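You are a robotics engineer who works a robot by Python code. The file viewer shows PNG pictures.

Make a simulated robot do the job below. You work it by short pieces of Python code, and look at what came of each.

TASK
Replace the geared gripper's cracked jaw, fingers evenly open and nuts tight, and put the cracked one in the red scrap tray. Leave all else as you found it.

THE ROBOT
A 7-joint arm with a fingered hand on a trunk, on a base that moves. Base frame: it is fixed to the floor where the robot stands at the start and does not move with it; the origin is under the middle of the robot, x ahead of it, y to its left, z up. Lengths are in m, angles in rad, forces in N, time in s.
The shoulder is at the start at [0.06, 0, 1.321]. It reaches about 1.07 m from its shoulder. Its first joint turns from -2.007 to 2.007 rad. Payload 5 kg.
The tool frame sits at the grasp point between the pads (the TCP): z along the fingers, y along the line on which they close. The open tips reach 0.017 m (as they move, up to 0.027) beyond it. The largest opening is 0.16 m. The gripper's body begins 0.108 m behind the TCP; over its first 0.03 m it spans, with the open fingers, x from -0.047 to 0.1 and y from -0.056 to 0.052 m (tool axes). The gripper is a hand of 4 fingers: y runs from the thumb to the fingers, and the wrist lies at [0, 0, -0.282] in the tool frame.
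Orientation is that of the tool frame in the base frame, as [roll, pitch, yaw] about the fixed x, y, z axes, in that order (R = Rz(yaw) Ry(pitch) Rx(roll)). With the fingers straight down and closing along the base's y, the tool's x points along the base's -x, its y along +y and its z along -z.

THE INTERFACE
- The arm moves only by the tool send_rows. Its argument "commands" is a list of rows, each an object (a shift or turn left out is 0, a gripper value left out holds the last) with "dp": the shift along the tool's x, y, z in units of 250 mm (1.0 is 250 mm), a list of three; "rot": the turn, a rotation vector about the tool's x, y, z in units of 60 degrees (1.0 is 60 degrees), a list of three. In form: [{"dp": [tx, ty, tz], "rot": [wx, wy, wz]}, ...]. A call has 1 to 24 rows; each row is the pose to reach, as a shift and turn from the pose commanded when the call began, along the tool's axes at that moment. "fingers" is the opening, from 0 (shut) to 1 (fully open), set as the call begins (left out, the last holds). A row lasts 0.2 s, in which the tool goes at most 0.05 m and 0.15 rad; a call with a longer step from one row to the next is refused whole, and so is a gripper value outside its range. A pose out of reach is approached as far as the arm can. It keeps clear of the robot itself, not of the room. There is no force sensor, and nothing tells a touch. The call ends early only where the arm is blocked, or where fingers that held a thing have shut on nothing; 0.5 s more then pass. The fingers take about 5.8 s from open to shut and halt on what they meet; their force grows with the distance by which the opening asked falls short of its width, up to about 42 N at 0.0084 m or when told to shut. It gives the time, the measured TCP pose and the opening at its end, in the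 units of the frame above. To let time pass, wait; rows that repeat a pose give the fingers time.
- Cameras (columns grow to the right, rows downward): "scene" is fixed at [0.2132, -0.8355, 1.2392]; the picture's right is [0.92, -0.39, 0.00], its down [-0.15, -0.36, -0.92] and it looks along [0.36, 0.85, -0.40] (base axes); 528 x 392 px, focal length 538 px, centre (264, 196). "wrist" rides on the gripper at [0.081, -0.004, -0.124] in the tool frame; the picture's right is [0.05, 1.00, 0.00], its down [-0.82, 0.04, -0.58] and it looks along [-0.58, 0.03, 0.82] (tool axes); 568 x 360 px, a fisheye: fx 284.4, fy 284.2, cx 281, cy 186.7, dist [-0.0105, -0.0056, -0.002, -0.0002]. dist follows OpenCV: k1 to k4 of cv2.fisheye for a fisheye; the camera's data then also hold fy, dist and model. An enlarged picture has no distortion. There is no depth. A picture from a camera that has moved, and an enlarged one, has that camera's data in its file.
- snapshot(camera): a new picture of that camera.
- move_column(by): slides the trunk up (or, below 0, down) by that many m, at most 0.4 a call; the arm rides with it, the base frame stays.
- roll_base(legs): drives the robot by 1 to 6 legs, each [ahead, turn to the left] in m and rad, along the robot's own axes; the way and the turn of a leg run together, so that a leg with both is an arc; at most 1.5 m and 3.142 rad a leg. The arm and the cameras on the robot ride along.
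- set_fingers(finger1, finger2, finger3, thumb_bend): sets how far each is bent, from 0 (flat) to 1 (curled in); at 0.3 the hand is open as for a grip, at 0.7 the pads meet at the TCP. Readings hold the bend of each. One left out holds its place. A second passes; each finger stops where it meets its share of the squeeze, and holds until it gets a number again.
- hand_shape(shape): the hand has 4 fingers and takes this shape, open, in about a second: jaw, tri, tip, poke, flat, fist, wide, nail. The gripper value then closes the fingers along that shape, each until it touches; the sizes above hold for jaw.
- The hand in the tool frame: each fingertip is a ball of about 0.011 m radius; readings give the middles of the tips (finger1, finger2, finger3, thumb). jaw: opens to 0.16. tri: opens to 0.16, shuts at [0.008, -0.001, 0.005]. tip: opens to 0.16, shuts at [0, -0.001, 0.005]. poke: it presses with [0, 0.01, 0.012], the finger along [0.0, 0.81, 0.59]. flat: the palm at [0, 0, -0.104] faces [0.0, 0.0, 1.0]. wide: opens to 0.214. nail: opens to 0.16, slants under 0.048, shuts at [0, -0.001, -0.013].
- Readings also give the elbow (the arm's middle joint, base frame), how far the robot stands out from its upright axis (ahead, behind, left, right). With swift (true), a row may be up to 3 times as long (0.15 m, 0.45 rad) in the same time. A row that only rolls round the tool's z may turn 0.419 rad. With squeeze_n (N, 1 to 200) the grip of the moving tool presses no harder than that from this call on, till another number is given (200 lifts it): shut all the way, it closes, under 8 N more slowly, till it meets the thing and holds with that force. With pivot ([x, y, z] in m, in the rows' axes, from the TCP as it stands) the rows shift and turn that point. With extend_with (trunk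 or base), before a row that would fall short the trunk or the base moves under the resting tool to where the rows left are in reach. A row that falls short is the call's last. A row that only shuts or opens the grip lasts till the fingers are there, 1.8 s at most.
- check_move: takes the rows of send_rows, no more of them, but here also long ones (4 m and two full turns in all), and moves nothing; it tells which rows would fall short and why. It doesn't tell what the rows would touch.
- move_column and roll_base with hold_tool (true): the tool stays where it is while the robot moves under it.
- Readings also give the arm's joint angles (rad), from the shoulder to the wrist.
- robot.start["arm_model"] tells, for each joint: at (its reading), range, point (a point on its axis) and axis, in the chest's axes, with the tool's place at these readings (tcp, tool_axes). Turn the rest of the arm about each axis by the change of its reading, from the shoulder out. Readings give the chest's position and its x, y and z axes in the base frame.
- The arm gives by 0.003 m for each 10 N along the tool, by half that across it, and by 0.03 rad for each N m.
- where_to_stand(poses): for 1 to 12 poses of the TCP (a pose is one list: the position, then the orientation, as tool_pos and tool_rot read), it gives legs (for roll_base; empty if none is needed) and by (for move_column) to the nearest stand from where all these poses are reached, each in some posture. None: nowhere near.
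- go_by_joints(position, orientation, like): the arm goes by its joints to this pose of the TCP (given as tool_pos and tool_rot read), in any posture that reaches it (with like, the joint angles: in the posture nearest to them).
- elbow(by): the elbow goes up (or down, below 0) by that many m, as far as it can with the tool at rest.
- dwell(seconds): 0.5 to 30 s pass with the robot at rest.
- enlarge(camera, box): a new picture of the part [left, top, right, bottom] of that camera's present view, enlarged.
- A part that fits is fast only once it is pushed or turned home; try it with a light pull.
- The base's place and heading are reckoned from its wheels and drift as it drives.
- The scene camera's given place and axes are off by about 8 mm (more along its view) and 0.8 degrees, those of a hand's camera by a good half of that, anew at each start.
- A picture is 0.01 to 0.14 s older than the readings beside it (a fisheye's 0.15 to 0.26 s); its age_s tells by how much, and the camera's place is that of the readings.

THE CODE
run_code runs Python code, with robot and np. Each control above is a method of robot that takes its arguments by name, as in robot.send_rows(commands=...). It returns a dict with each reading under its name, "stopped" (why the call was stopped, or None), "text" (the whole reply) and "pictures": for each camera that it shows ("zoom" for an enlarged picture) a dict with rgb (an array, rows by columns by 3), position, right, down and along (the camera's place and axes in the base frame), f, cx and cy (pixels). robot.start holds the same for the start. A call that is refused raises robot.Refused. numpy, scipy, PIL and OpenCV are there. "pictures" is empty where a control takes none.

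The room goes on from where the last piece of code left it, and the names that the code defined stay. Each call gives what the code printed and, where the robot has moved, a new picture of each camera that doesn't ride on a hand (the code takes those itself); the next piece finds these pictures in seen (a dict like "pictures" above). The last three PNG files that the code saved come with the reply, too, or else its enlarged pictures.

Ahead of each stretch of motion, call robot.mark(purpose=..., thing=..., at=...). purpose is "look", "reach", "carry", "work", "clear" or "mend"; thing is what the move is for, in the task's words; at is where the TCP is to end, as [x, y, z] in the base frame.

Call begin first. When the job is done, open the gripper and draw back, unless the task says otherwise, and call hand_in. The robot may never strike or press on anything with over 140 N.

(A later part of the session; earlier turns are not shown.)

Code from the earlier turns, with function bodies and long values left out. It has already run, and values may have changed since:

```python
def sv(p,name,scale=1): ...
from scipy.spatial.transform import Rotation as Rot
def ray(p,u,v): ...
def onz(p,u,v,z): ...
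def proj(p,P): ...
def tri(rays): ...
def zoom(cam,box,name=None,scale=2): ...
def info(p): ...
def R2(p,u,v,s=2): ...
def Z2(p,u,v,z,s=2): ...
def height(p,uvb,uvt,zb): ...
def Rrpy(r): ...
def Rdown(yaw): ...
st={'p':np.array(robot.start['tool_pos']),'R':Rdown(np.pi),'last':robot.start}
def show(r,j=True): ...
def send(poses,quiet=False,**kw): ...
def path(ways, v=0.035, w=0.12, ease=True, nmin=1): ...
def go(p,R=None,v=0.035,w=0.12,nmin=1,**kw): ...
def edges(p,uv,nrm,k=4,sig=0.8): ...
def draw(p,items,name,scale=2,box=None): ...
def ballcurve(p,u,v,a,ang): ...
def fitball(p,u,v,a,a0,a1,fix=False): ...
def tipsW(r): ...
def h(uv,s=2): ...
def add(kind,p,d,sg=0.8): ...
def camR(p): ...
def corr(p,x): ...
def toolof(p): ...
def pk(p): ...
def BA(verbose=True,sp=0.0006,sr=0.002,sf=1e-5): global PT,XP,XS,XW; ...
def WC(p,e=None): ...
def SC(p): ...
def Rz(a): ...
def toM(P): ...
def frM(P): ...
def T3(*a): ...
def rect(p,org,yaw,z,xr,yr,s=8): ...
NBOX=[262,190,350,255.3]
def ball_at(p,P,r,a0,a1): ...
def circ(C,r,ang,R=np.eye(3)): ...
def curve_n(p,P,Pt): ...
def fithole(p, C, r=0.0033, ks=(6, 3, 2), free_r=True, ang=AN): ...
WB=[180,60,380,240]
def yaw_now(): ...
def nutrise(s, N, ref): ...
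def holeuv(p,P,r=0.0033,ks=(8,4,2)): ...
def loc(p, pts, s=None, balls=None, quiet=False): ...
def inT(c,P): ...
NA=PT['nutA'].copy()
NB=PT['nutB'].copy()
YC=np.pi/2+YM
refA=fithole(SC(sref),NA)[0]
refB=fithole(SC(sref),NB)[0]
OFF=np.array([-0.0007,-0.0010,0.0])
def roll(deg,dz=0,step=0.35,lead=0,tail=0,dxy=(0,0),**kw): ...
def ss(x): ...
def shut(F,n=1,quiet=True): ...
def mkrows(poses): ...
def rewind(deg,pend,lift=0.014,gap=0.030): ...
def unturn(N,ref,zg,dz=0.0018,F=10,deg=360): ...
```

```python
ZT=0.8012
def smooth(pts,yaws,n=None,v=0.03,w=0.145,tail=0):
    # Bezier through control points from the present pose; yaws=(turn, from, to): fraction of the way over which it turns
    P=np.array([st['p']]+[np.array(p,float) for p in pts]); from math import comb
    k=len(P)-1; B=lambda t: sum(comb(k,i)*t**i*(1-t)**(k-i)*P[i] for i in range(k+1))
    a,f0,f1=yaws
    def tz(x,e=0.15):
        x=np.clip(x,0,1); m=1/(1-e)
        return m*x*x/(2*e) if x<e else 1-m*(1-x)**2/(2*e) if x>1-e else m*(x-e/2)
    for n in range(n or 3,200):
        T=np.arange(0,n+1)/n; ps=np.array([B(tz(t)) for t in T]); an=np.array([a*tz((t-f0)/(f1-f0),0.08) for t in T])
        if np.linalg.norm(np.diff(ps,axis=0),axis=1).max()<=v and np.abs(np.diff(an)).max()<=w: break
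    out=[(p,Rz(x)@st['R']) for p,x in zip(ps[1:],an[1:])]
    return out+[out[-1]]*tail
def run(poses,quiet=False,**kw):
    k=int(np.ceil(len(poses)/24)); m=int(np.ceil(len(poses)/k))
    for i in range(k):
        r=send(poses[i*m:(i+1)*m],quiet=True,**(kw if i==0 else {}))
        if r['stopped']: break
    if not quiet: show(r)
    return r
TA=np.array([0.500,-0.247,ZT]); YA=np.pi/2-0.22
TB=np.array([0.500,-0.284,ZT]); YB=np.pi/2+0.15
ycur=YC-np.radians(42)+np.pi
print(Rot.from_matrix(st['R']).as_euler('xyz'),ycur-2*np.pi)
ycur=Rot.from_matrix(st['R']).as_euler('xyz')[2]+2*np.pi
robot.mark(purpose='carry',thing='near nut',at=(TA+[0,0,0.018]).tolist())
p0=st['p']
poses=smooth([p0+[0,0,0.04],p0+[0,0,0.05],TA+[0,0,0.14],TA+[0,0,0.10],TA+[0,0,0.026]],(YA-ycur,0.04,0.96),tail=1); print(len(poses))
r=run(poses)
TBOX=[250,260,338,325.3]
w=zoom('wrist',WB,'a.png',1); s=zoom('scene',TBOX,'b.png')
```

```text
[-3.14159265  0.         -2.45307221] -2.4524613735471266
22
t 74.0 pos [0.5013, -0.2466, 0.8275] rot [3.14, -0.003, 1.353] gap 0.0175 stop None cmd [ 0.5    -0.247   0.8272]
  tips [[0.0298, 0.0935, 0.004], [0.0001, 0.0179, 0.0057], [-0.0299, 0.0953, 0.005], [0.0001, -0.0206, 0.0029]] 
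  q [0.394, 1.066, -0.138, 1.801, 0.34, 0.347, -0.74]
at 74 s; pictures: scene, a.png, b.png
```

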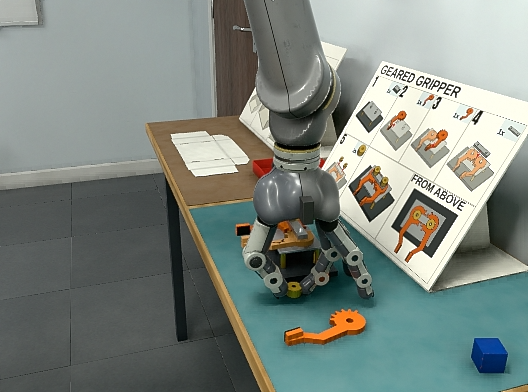

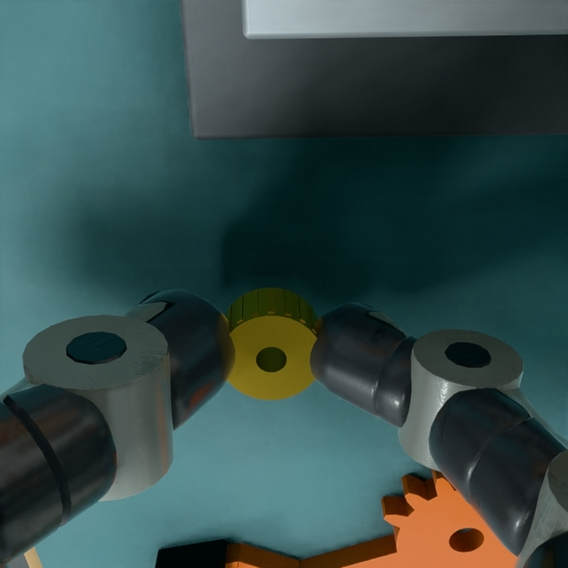

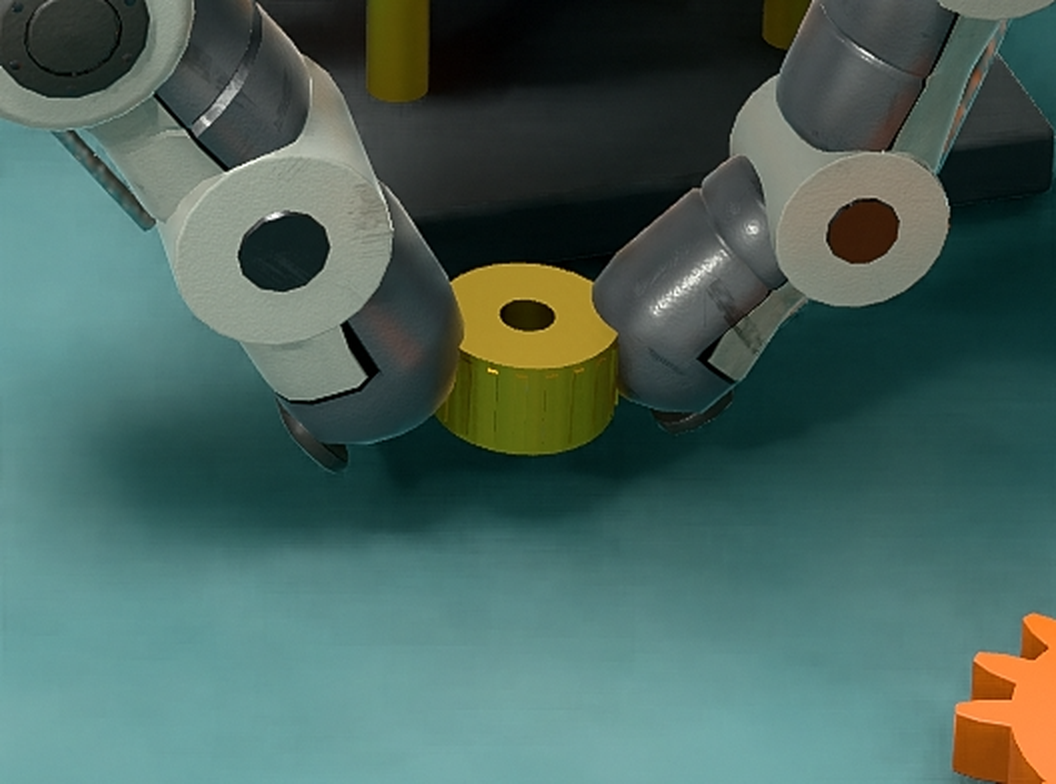

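```python
r=go(TA+[0,0,0.0175],v=0.004)
s=zoom('scene',TBOX,'a.png')
robot.mark(purpose='clear',thing='near nut',at=(TA+[0,0,0.0175]).tolist())
r=send([(st['p'],st['R'])],fingers=0.031/0.16)
s=zoom('scene',TBOX,'b.png'); w=zoom('wrist',WB,'c.png',1)
c=WC(w); P=fithole(c,TA+[0,0,0.012],ks=(12,6,3,2)); print(P,inT(c,P[0])); P2=fithole(SC(s),P[0],ks=(8,4,2)); print(P2)
print(tri([(c['position'],(P[0]-c['position'])/np.linalg.norm(P[0]-c['position'])),ray(SC(s),*proj(SC(s),P2[0])[0])]))
sTA,wTA,cmdTA=s,w,st['p'].copy()
```

```text
t 75.2 pos [0.5001, -0.2461, 0.8212] rot [3.138, -0.003, 1.353] gap 0.0162 stop None cmd [ 0.5    -0.247   0.8187]
  tips [[0.0298, 0.0935, 0.004], [0.0001, 0.0179, 0.0057], [-0.0301, 0.0947, 0.0051], [0.0, -0.0213, 0.0037]] 
  q [0.398, 1.084, -0.133, 1.789, 0.342, 0.339, -0.738]
t 76.7 pos [0.5003, -0.2461, 0.8209] rot [-3.141, -0.003, 1.353] gap 0.0341 stop None cmd [ 0.5    -0.247   0.8187]
  tips [[0.0296, 0.1232, -0.0141], [0.0007, 0.0268, 0.0059], [-0.0291, 0.1229, -0.0141], [0.0005, -0.0296, 0.0041]] 
  q [0.396, 1.086, -0.134, 1.787, 0.34, 0.342, -0.738]
(array([ 0.49962376, -0.24737223,  0.8132    ]), np.float64(3.319219045423318), 0.006344182065608318) [-1.37 -0.63  7.65]
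(array([ 0.50026196, -0.24642409,  0.8132    ]), np.float64(3.2759393577082987), 0.03413206263037392)
(array([ 0.49979189, -0.24711068,  0.81371954]), [0.00011590106787634051, 0.0001159010678763627])
at 77 s; pictures: scene, a.png, b.png, c.png
```

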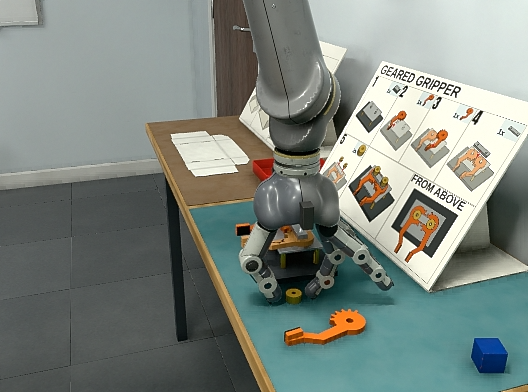

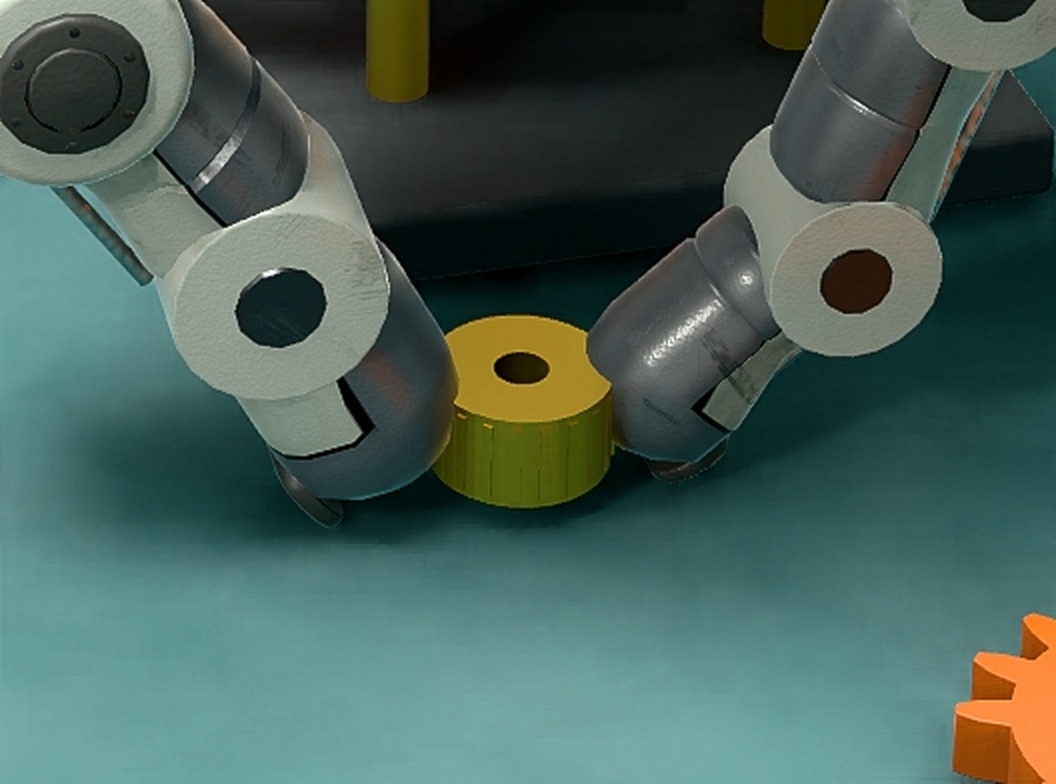

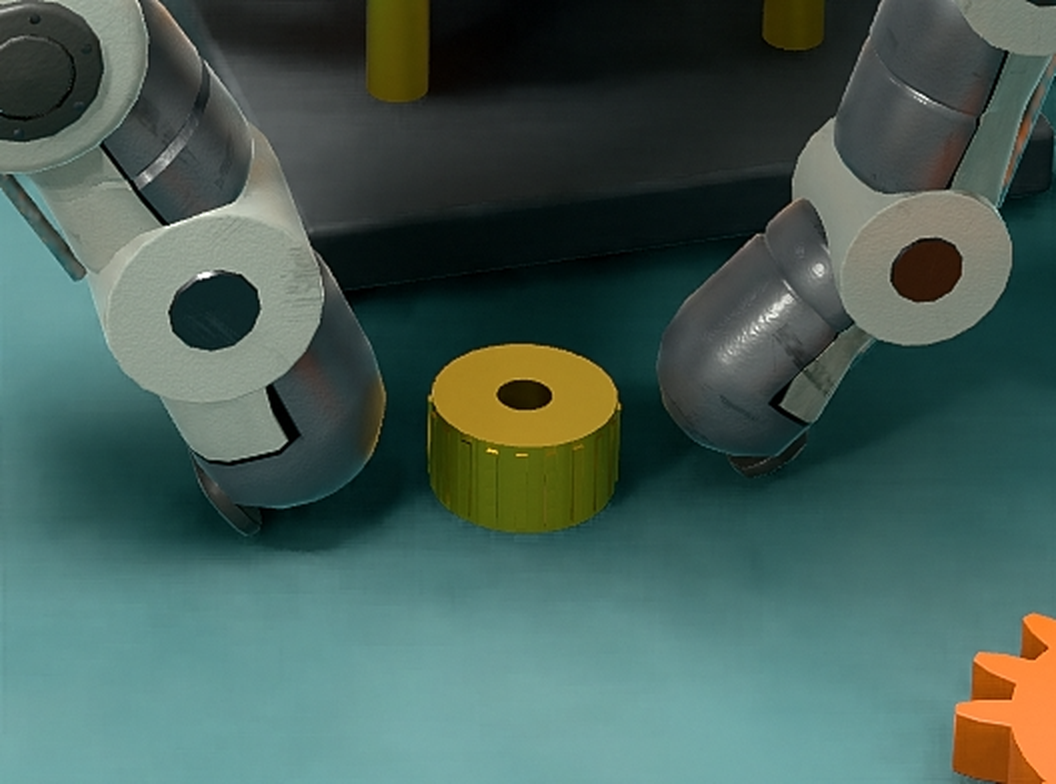

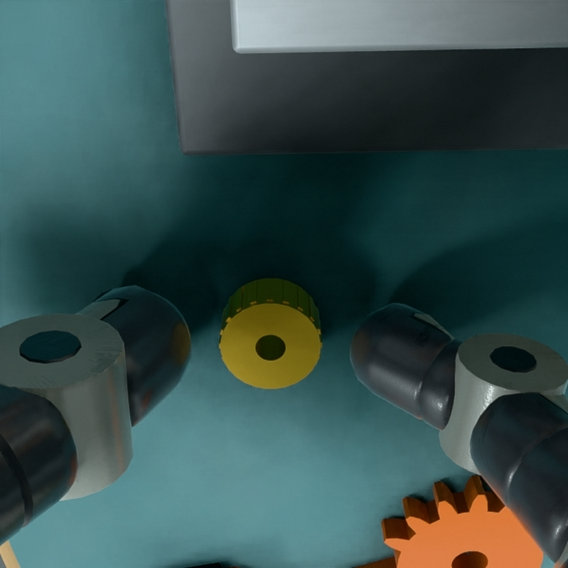

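```python
ZT=0.8017; NUT_A=np.array([0.4998,-0.2471,0.8137])
pB=NB+OFF+[0,0,0.0076]
robot.mark(purpose='reach',thing='far nut',at=pB.tolist())
p0=st['p']; YLO=ycur-2*np.pi
poses=smooth([p0+[0,0,0.13],p0+[0,0,0.15],pB+[0,0,0.06],pB+[0,0,0.045],pB],(YLO-YA,0.07,0.97),tail=1); print(len(poses)); print(np.array([p for p,R in poses])[::3].round(3))
r=run(poses)
w=zoom('wrist',WB,'a.png'); s=zoom('scene',NBOX,'b.png')
c=loc(w,[(NB,holeuv(w,NB)[0])]); print(inT(c,NB))
```

```text
33
[[ 0.5   -0.247  0.821]
 [ 0.5   -0.247  0.855]
 [ 0.502 -0.242  0.9  ]
 [ 0.508 -0.229  0.928]
 [ 0.518 -0.207  0.941]
 [ 0.53  -0.181  0.943]
 [ 0.542 -0.154  0.938]
 [ 0.551 -0.133  0.927]
 [ 0.557 -0.119  0.913]
 [ 0.559 -0.115  0.894]
 [ 0.559 -0.114  0.882]]
t 83.9 pos [0.5611, -0.1136, 0.8813] rot [3.141, 0.001, -2.458] gap 0.0316 stop None cmd [ 0.5595 -0.1145  0.8816]
  tips [[0.0306, 0.1238, -0.014], [0.0007, 0.0268, 0.0059], [-0.0301, 0.1246, -0.0151], [0.0003, -0.0275, 0.004]] 
  q [-0.532, 1.319, -0.96, 1.834, 1.157, 1.084, 2.553]
true tool [ 0.5596 -0.1138  0.8808] minus cmd [ 0.08  0.64 -0.81] rot err [ 0.0001  0.0005 -0.004 ] cost 1.2
[-0.71 -0.12  6.79]
at 84 s; pictures: scene, a.png, b.png
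```

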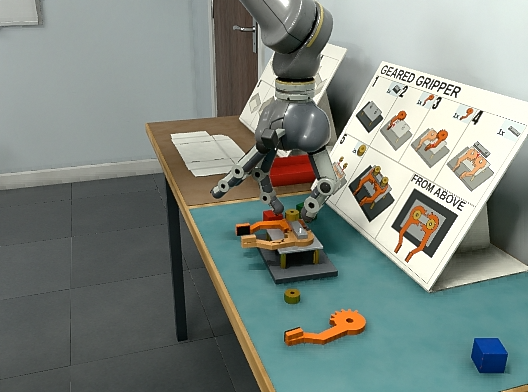

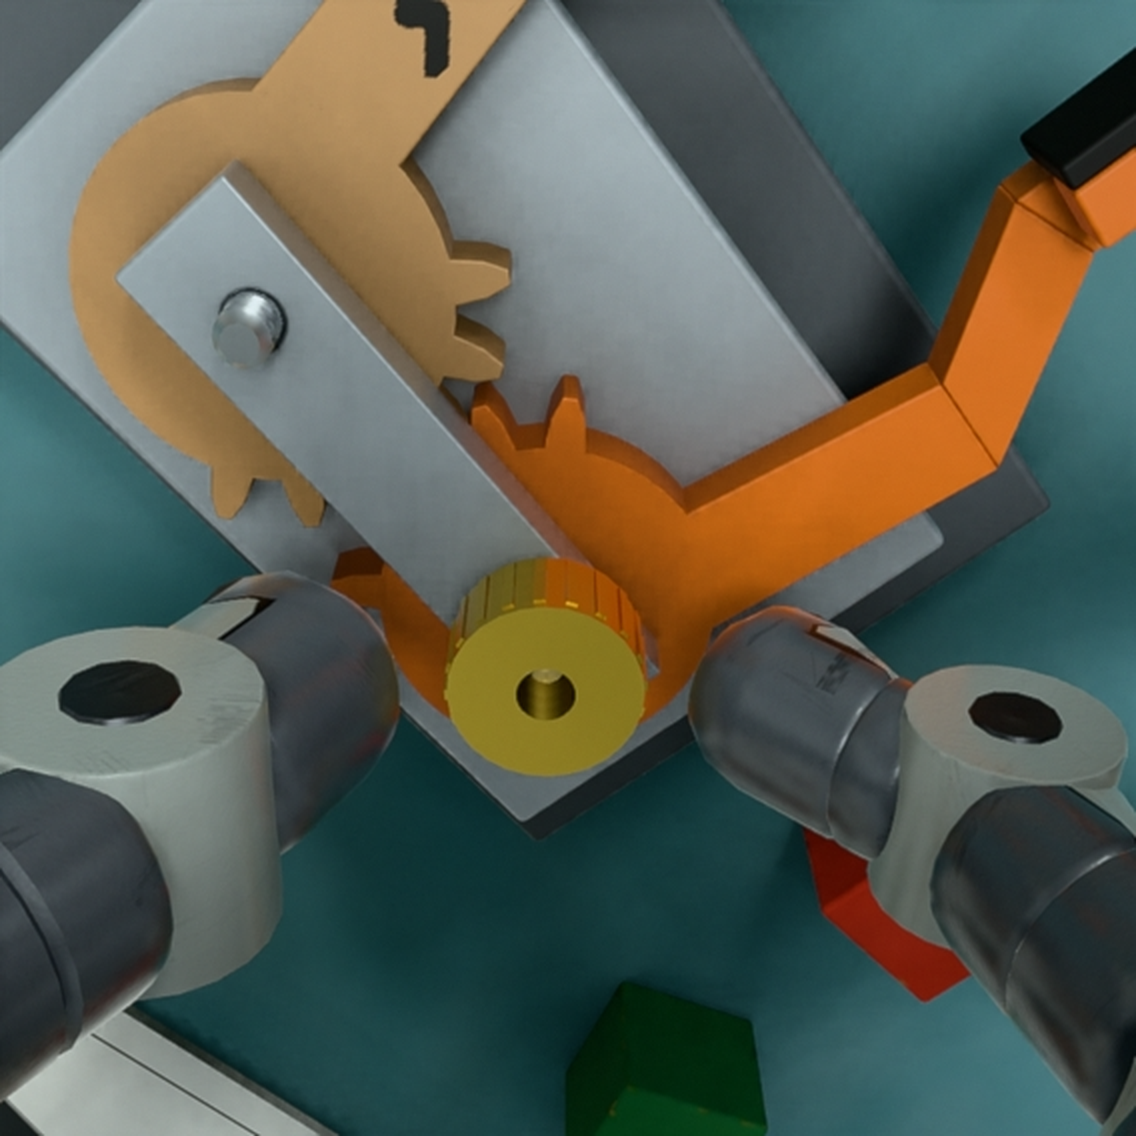

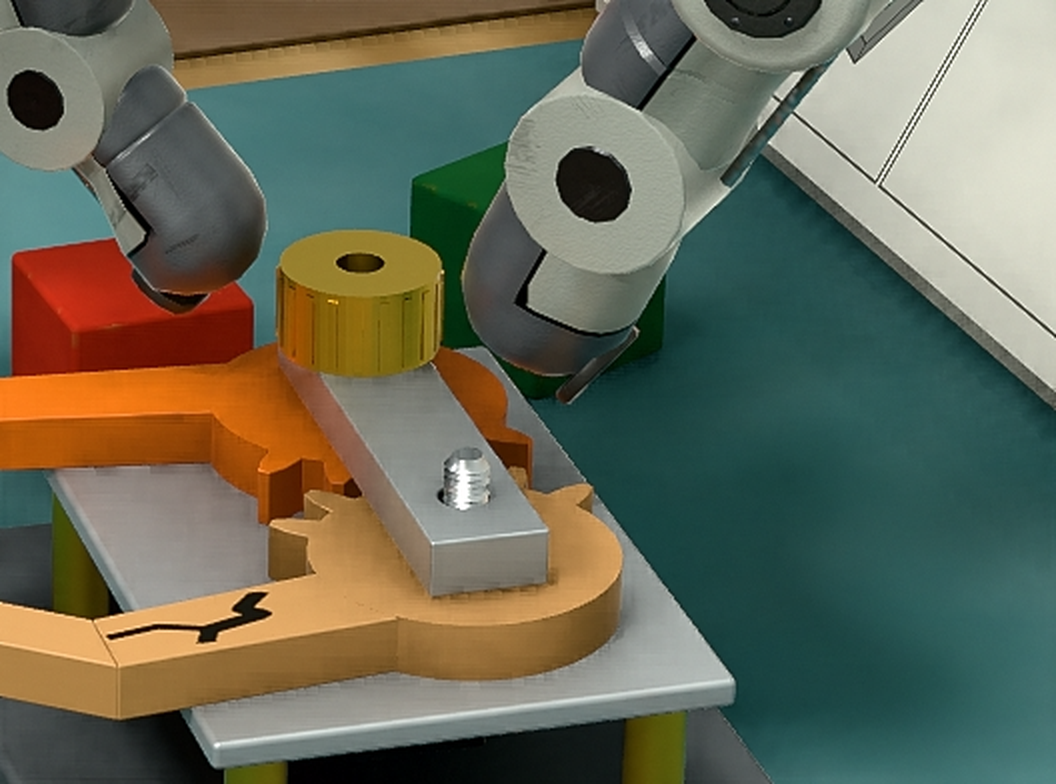

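```python
wB0,sB0=w,s
robot.mark(purpose='work',thing='far nut',at=pB.tolist())
r=send([(pB+[0.0004,0.0004,0.0003],st['R'])]*2,fingers=0,squeeze_n=16)
assert 0.015<r['finger_gap']<0.022
r=roll(360,dz=0.0012,step=0.33,tail=1)
w=zoom('wrist',WB,'a.png',1); s=zoom('scene',NBOX,'b.png')
print(nutrise(s,NB,refB))
```

```text
t 85.4 pos [0.5606, -0.1133, 0.8815] rot [3.141, 0.0, -2.455] gap 0.0176 stop None cmd [ 0.5599 -0.1141  0.8819]
  tips [[0.03, 0.1082, -0.0009], [0.0002, 0.0179, 0.0065], [-0.0307, 0.1074, -0.001], [0.0002, -0.0199, 0.0031]] 
  q [-0.532, 1.318, -0.96, 1.836, 1.159, 1.084, 2.55]
t 90.2 pos [0.559, -0.112, 0.8878] rot [-3.14, 0.0, -2.448] gap 0.0133 stop None cmd [ 0.5599 -0.1141  0.8831]
  tips [[0.0295, 0.0946, 0.0048], [0.0, 0.0113, 0.0035], [-0.0294, 0.0965, 0.0039], [-0.0001, -0.0109, 0.0001]] 
  q [0.401, 0.944, 0.218, 1.843, -0.583, 0.469, -2.224]
{'rise': np.float64(0.92), 'side': -0.027, 'e': 0.151}
at 90 s; pictures: scene, a.png, b.png
```

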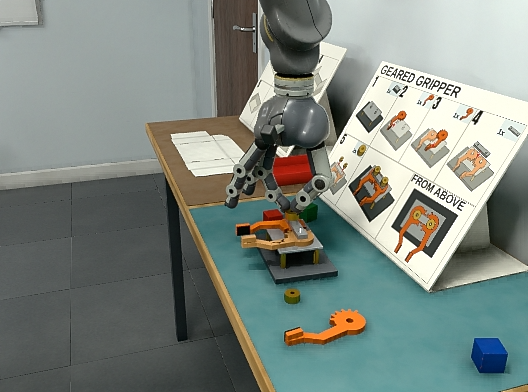

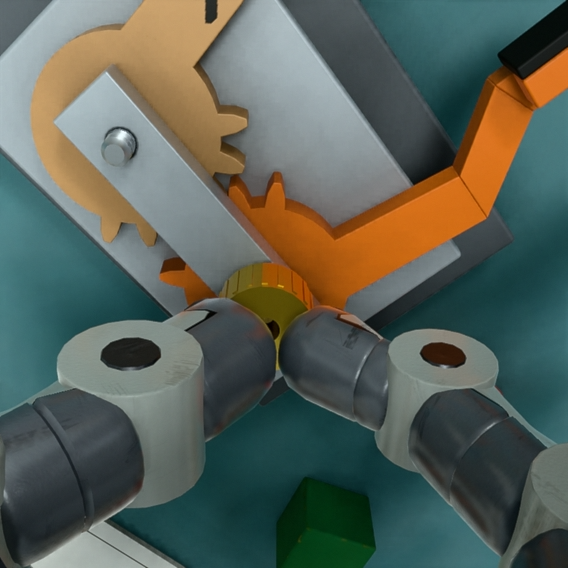

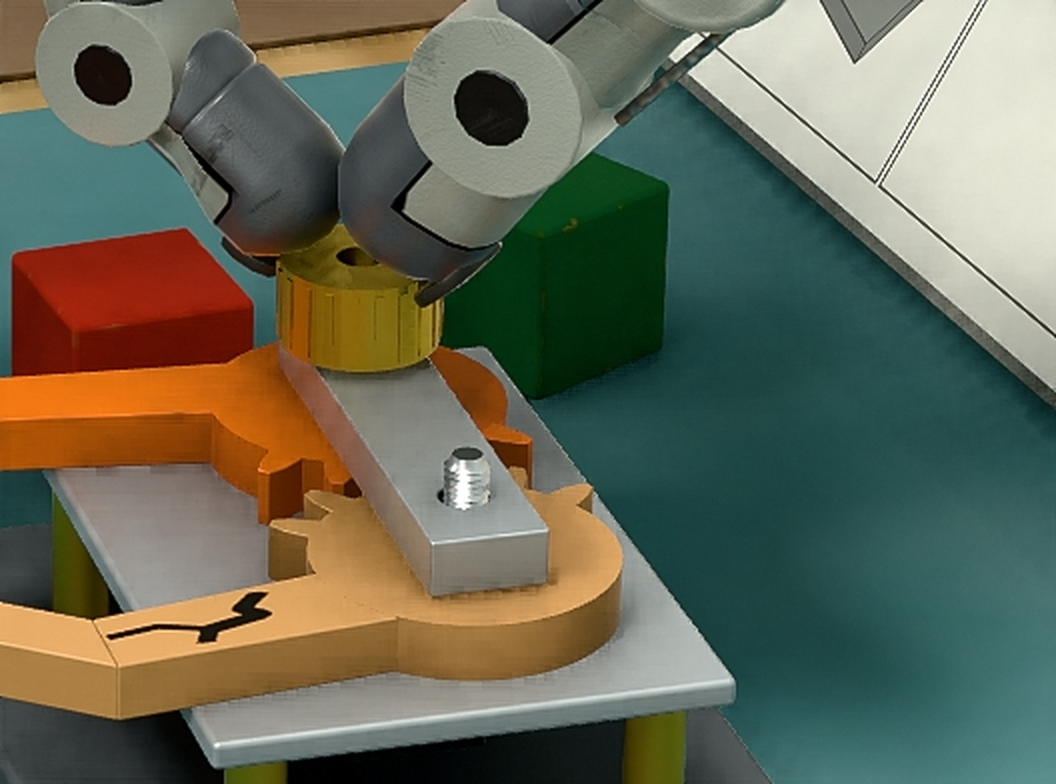

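```python
w,s=unturn(NB,refB,0.0076,dz=0.001,F=8)
```

```text
t 97.2 pos [0.5593, -0.1126, 0.8809] rot [-3.139, -0.001, -2.453] gap 0.0158 stop None cmd [ 0.5595 -0.1145  0.8816]
Traceback (most recent call last):
  File "code36", line 2, in <module>
    w,s=unturn(NB,refB,0.0076,dz=0.001,F=8)
        ~~~~~~^^^^^^^^^^^^^^^^^^^^^^^^^^^^^
  File "code29", line 5, in unturn
    assert 0.016<r['finger_gap']<0.023
           ^^^^^^^^^^^^^^^^^^^^^^^^^^^
AssertionError
at 97 s; pictures: scene
```

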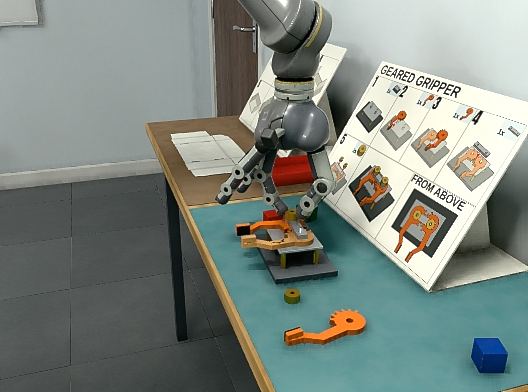

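```python
print(st['last']['fingertips'])
w=zoom('wrist',WB,'a.png',1); s=zoom('scene',NBOX,'b.png'); print(nutrise(s,NB,refB))
```

```text
[[0.03, 0.1092, -0.0026], [-0.0004, 0.018, 0.0063], [-0.0304, 0.1097, -0.0025], [0.0003, -0.0206, 0.0045]]
{'rise': np.float64(0.939), 'side': 0.002, 'e': 0.02}
at 97 s; pictures: a.png, b.png
```

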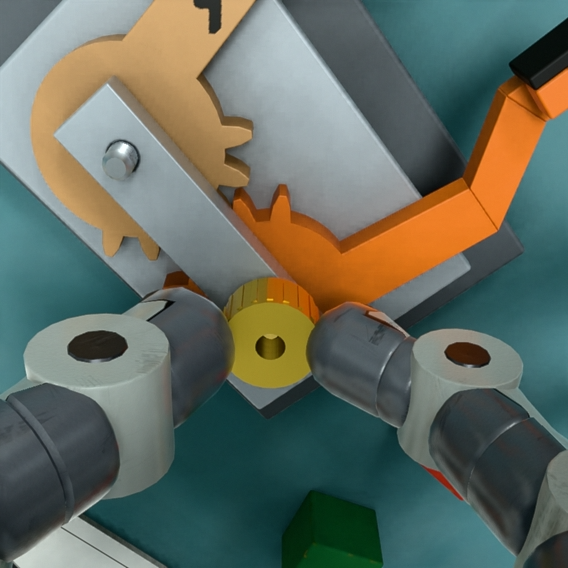

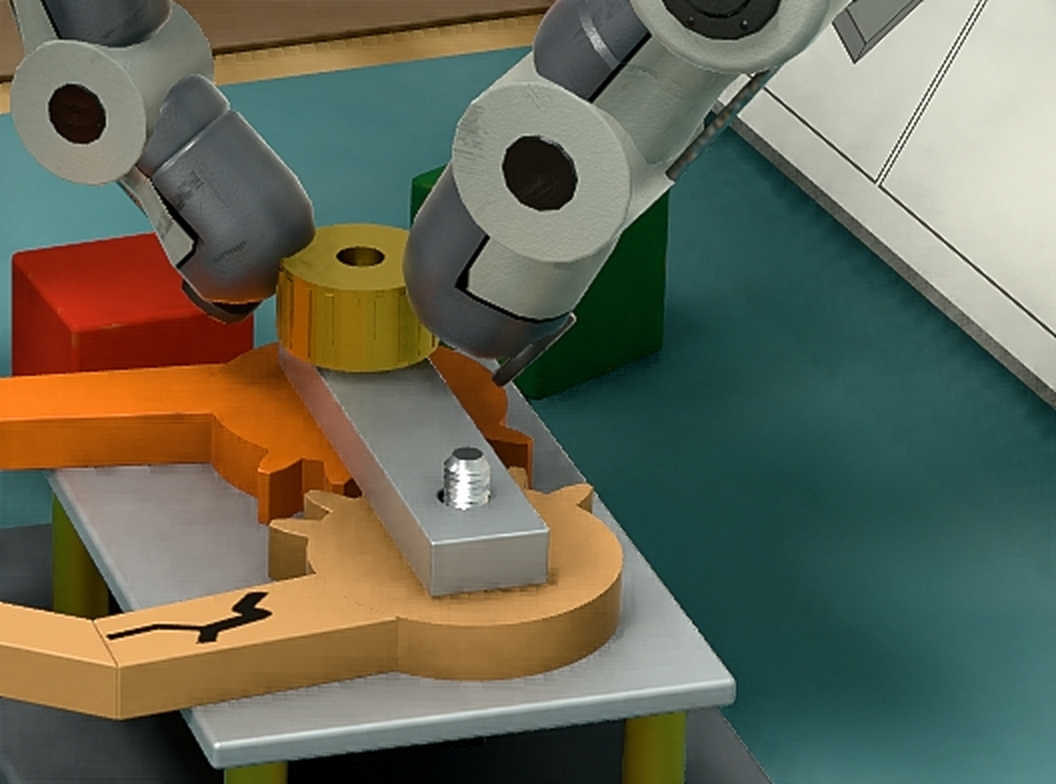

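```python
def tipgap(r): return r['fingertips'][1][1]-r['fingertips'][3][1]-0.022
def unturn(N,ref,zg,dz=0.0018,F=8,back=360,deg=360):
    r=rewind(-back,N+OFF+[0,0,zg],lift=LIFT)
    r=shut(F); show(r,False)
    assert 0.0135<tipgap(r)<0.023
    r=roll(deg,dz=dz,step=0.33,tail=1,quiet=True); show(r,False); print('tipgap',tipgap(r))
    w=zoom('wrist',WB,'a.png',1); s=zoom('scene',NBOX,'b.png')
    print(nutrise(s,N,ref)); return w,s
LIFT=0.009
r=roll(375,dz=0.001,step=0.33,tail=1); s=zoom('scene',NBOX); q=nutrise(s,NB,refB); print(q)
assert 1.7<q['rise']<2.2
w,s=unturn(NB,refB,0.0077,dz=0.001,back=375,deg=375)
```

```text
t 101.8 pos [0.5597, -0.1123, 0.8831] rot [-3.139, -0.002, -2.185] gap 0.0161 stop None cmd [ 0.5595 -0.1145  0.8826]
  tips [[0.0306, 0.0967, 0.0036], [0.0004, 0.0179, 0.0072], [-0.0302, 0.1012, 0.0023], [-0.0001, -0.0193, 0.0028]] 
  q [0.422, 0.956, 0.243, 1.841, -0.646, 0.469, -2.436]
{'rise': np.float64(1.97), 'side': 0.011, 'e': 0.01}
t 108.7 pos [0.5597, -0.1127, 0.8818] rot [3.138, 0.001, -2.448] gap 0.0167 stop None cmd [ 0.5595 -0.1145  0.8817]
t 113.4 pos [0.5598, -0.1136, 0.8828] rot [3.14, 0.0, -2.192] gap 0.0167 stop None cmd [ 0.5595 -0.1145  0.8827]
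tipgap 0.0167
{'rise': np.float64(2.992), 'side': 0.013, 'e': 0.023}
at 113 s; pictures: scene, a.png, b.png
```

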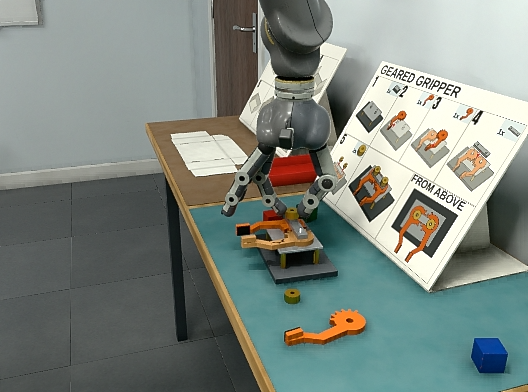

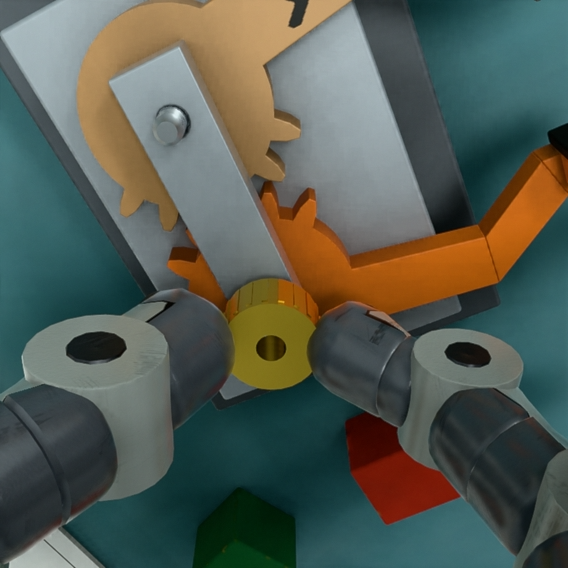

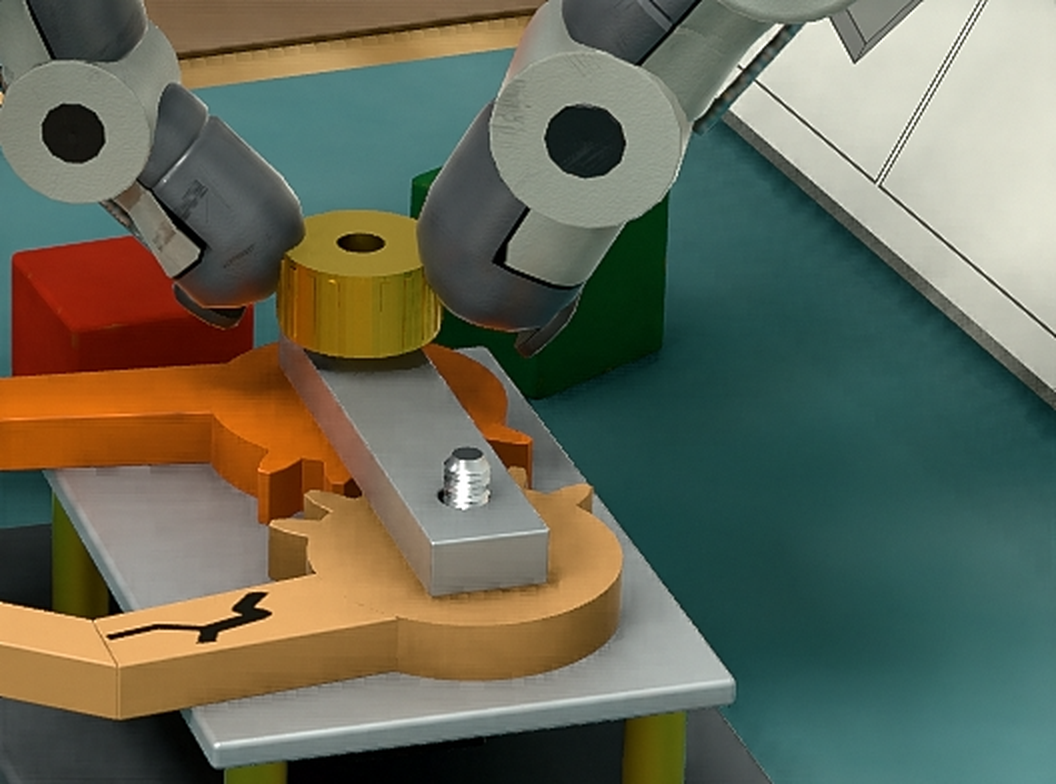

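```python
w,s=unturn(NB,refB,0.0077,dz=0.002,back=385,deg=405)
print(st['last']['joint angles'])
```

```text
t 120.8 pos [0.5596, -0.1132, 0.8833] rot [3.14, 0.0, -2.625] gap 0.0166 stop None cmd [ 0.5595 -0.1145  0.8817]
Traceback (most recent call last):
  File "code39", line 2, in <module>
    w,s=unturn(NB,refB,0.0077,dz=0.002,back=385,deg=405)
        ~~~~~~^^^^^^^^^^^^^^^^^^^^^^^^^^^^^^^^^^^^^^^^^^
  File "code38", line 7, in unturn
    r=roll(deg,dz=dz,step=0.33,tail=1,quiet=True); show(r,False); print('tipgap',tipgap(r))
  File "code26", line 5, in roll
    return send(poses+[poses[-1]]*tail,**kw)
  File "code8", line 14, in send
    r=robot.send_rows(commands=mkrows(poses),**kw)
Refused: -6.750000000000001 is not a number from -6.66667 to 6.66667
at 121 s; pictures: scene
```

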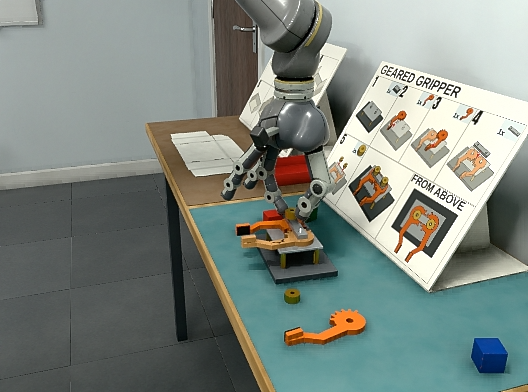

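```python
r=roll(399,dz=0.002,step=0.33,tail=1)
w=zoom('wrist',WB,'a.png',1); s=zoom('scene',NBOX,'b.png'); print(nutrise(s,NB,refB))
```

```text
t 125.9 pos [0.56, -0.1141, 0.8851] rot [3.141, -0.001, -1.946] gap 0.0166 stop None cmd [ 0.5595 -0.1145  0.8837]
  tips [[0.0303, 0.0953, 0.0048], [-0.0004, 0.0178, 0.0067], [-0.0304, 0.0949, 0.0047], [0.0004, -0.0208, 0.004]] 
  q [0.438, 0.956, 0.258, 1.84, -0.667, 0.483, -2.669]
{'rise': np.float64(4.184), 'side': 0.341, 'e': 0.069}
at 126 s; pictures: scene, a.png, b.png
```

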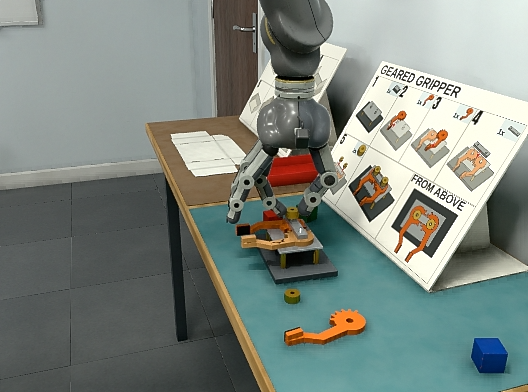

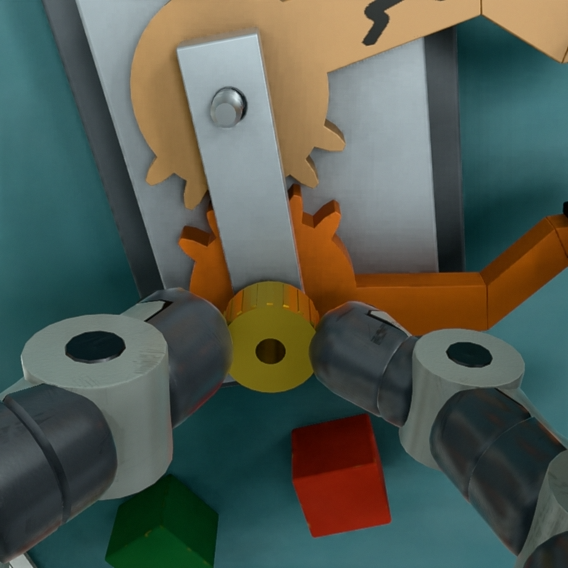

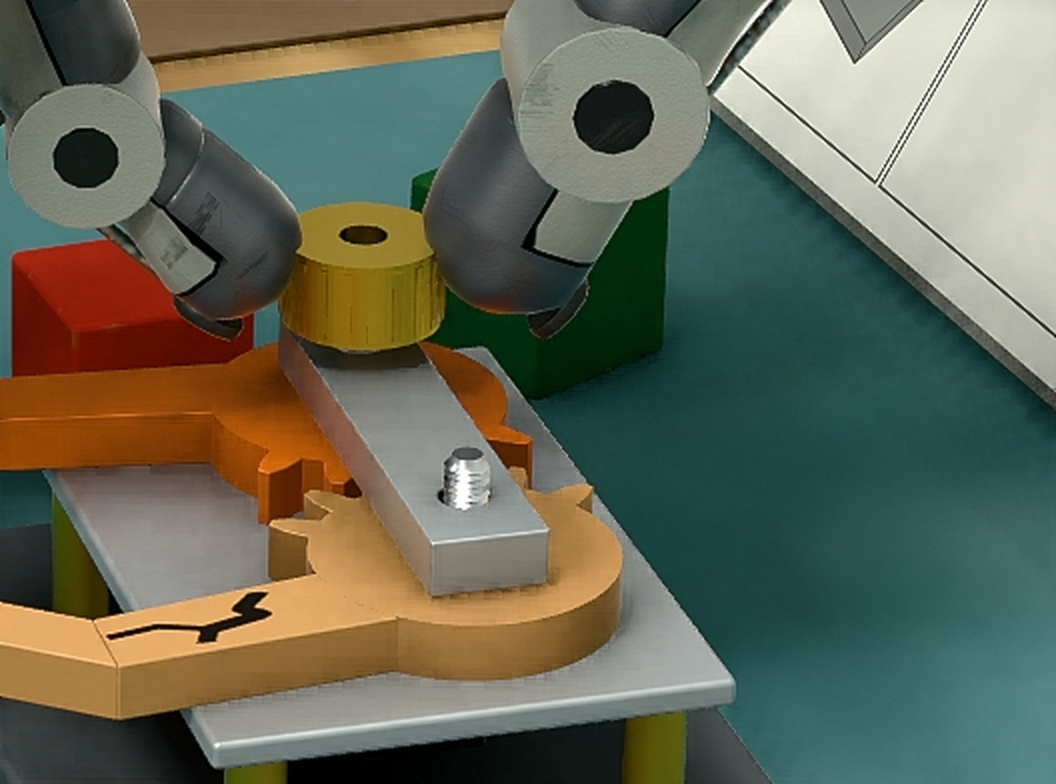

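```python
robot.mark(purpose='carry',thing='far nut',at=(TB+[0,0,0.0185]).tolist())
r=go(st['p']+[0,0,0.003],v=0.0015)
w=zoom('wrist',WB,'a.png',1); s=zoom('scene',NBOX,'b.png'); print(nutrise(s,NB,refB))
```

```text
t 127.0 pos [0.5613, -0.1139, 0.8865] rot [3.139, -0.002, -1.95] gap 0.0166 stop None cmd [ 0.5595 -0.1145  0.8867]
  tips [[0.0303, 0.0953, 0.0048], [-0.0004, 0.0178, 0.0067], [-0.0304, 0.0949, 0.0047], [0.0004, -0.0208, 0.004]] 
  q [0.438, 0.951, 0.26, 1.841, -0.665, 0.487, -2.669]
{'rise': np.float64(6.994), 'side': 0.304, 'e': 0.007}
at 127 s; pictures: scene, a.png, b.png
```

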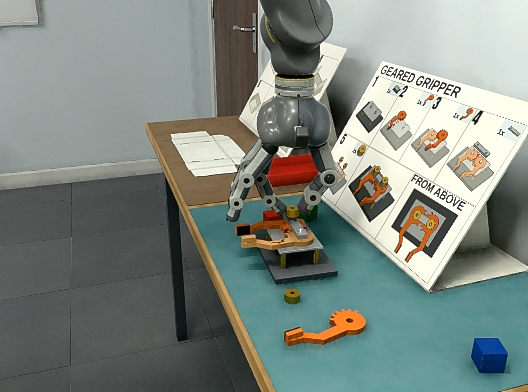

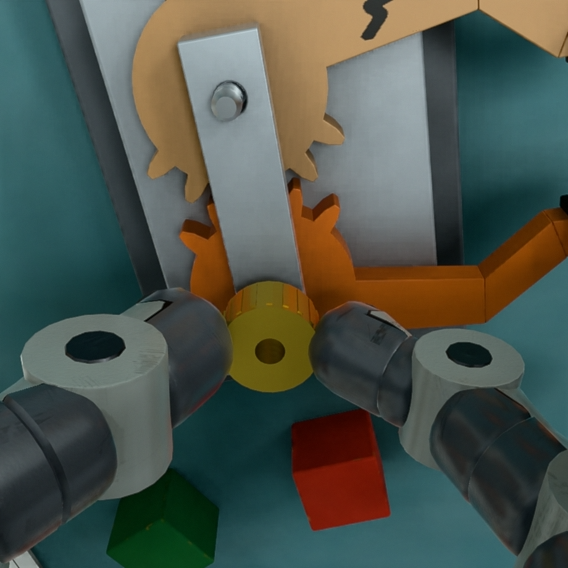

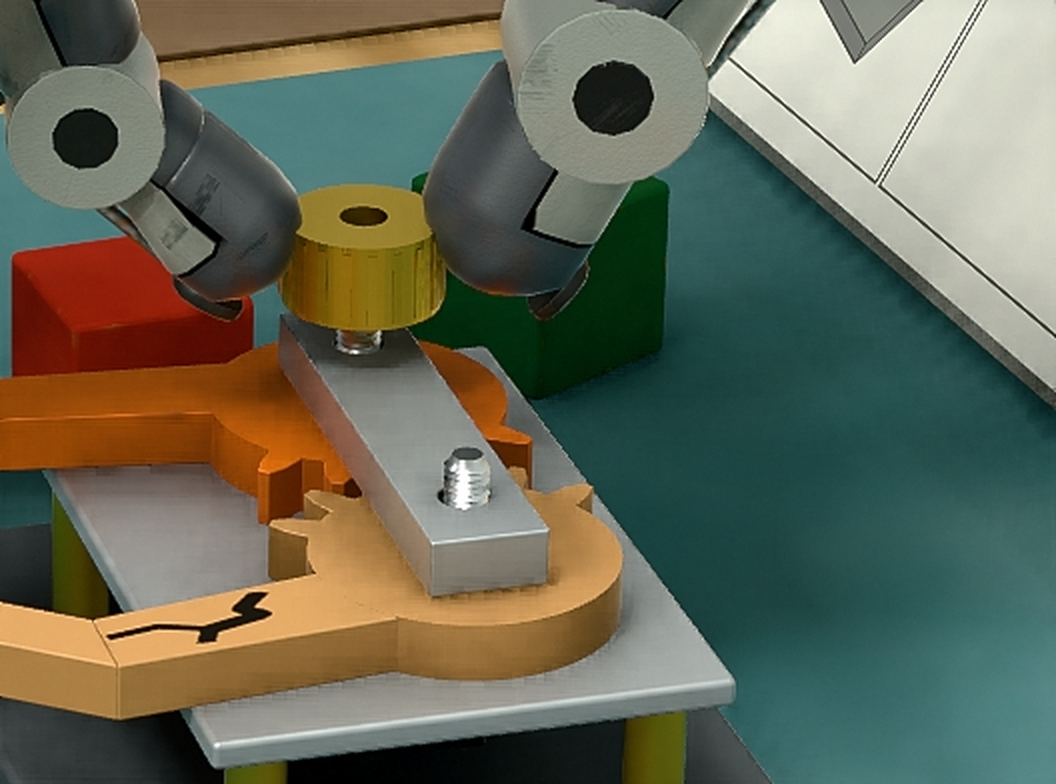

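```python
def yaw(): return Rot.from_matrix(st['R']).as_euler('xyz')[2]
p0=st['p']
poses=smooth([p0+[0,0,0.04],p0+[0,0,0.05],TB+[0,0,0.14],TB+[0,0,0.10],TB+[0,0,0.025]],(YB-(yaw()+2*np.pi),0.04,0.94))
poses+=[(TB+[0,0,0.021],poses[-1][1]),(TB+[0,0,0.018],poses[-1][1])]; print(len(poses))
r=run(poses)
TBOX2=[255,272,343,337.3]
s=zoom('scene',TBOX2,'a.png')
assert 0.0135<tipgap(r)<0.023
robot.mark(purpose='clear',thing='far nut',at=(TB+[0,0,0.018]).tolist())
r=send([(st['p'],st['R'])],fingers=0.031/0.16)
s=zoom('scene',TBOX2,'b.png'); w=zoom('wrist',WB,'c.png',1)
def nut3d(w,s,G):
    c=WC(w); P=fithole(c,G,ks=(12,6,3,2)); P2=fithole(SC(s),P[0],ks=(8,4,2))
    Q,e=tri([ray(c,*proj(c,P[0])[0]),ray(SC(s),*proj(SC(s),P2[0])[0])]); print('r',round(P[1],2),round(P2[1],2),'P',Q.round(4),'miss',round(e[0]*2000,2),'in tool',inT(c,Q)); return Q
NUT_B=nut3d(w,s,TB+[0,0,0.012]); nut3d(w,s,NUT_A)
sTB,wTB,cmdTB=s,w,st['p'].copy()
```

```text
24
t 132.0 pos [0.4991, -0.2826, 0.8218] rot [3.141, 0.001, 1.726] gap 0.0164 stop None cmd [ 0.5    -0.284   0.8192]
  tips [[0.0303, 0.0953, 0.0048], [-0.0004, 0.0178, 0.0067], [-0.0304, 0.0949, 0.0047], [0.0004, -0.0208, 0.004]] 
  q [0.445, 1.103, -0.152, 1.726, 0.311, 0.396, -1.159]
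t 133.9 pos [0.5008, -0.2827, 0.8201] rot [-3.142, 0.002, 1.719] gap 0.0307 stop None cmd [ 0.5    -0.284   0.8192]
  tips [[0.0302, 0.1226, -0.012], [0.0008, 0.0245, 0.006], [-0.0302, 0.1244, -0.0145], [0.0002, -0.0258, 0.0026]] 
  q [0.443, 1.105, -0.154, 1.724, 0.314, 0.398, -1.152]
r 3.31 3.27 P [ 0.498  -0.2842  0.8134] miss 0.59 in tool [-1.97 -2.24  5.99]
r 3.31 3.26 P [ 0.4982 -0.2457  0.8133] miss 0.46 in tool [36.12  3.63  6.15]
at 134 s; pictures: scene, a.png, b.png, c.png
```

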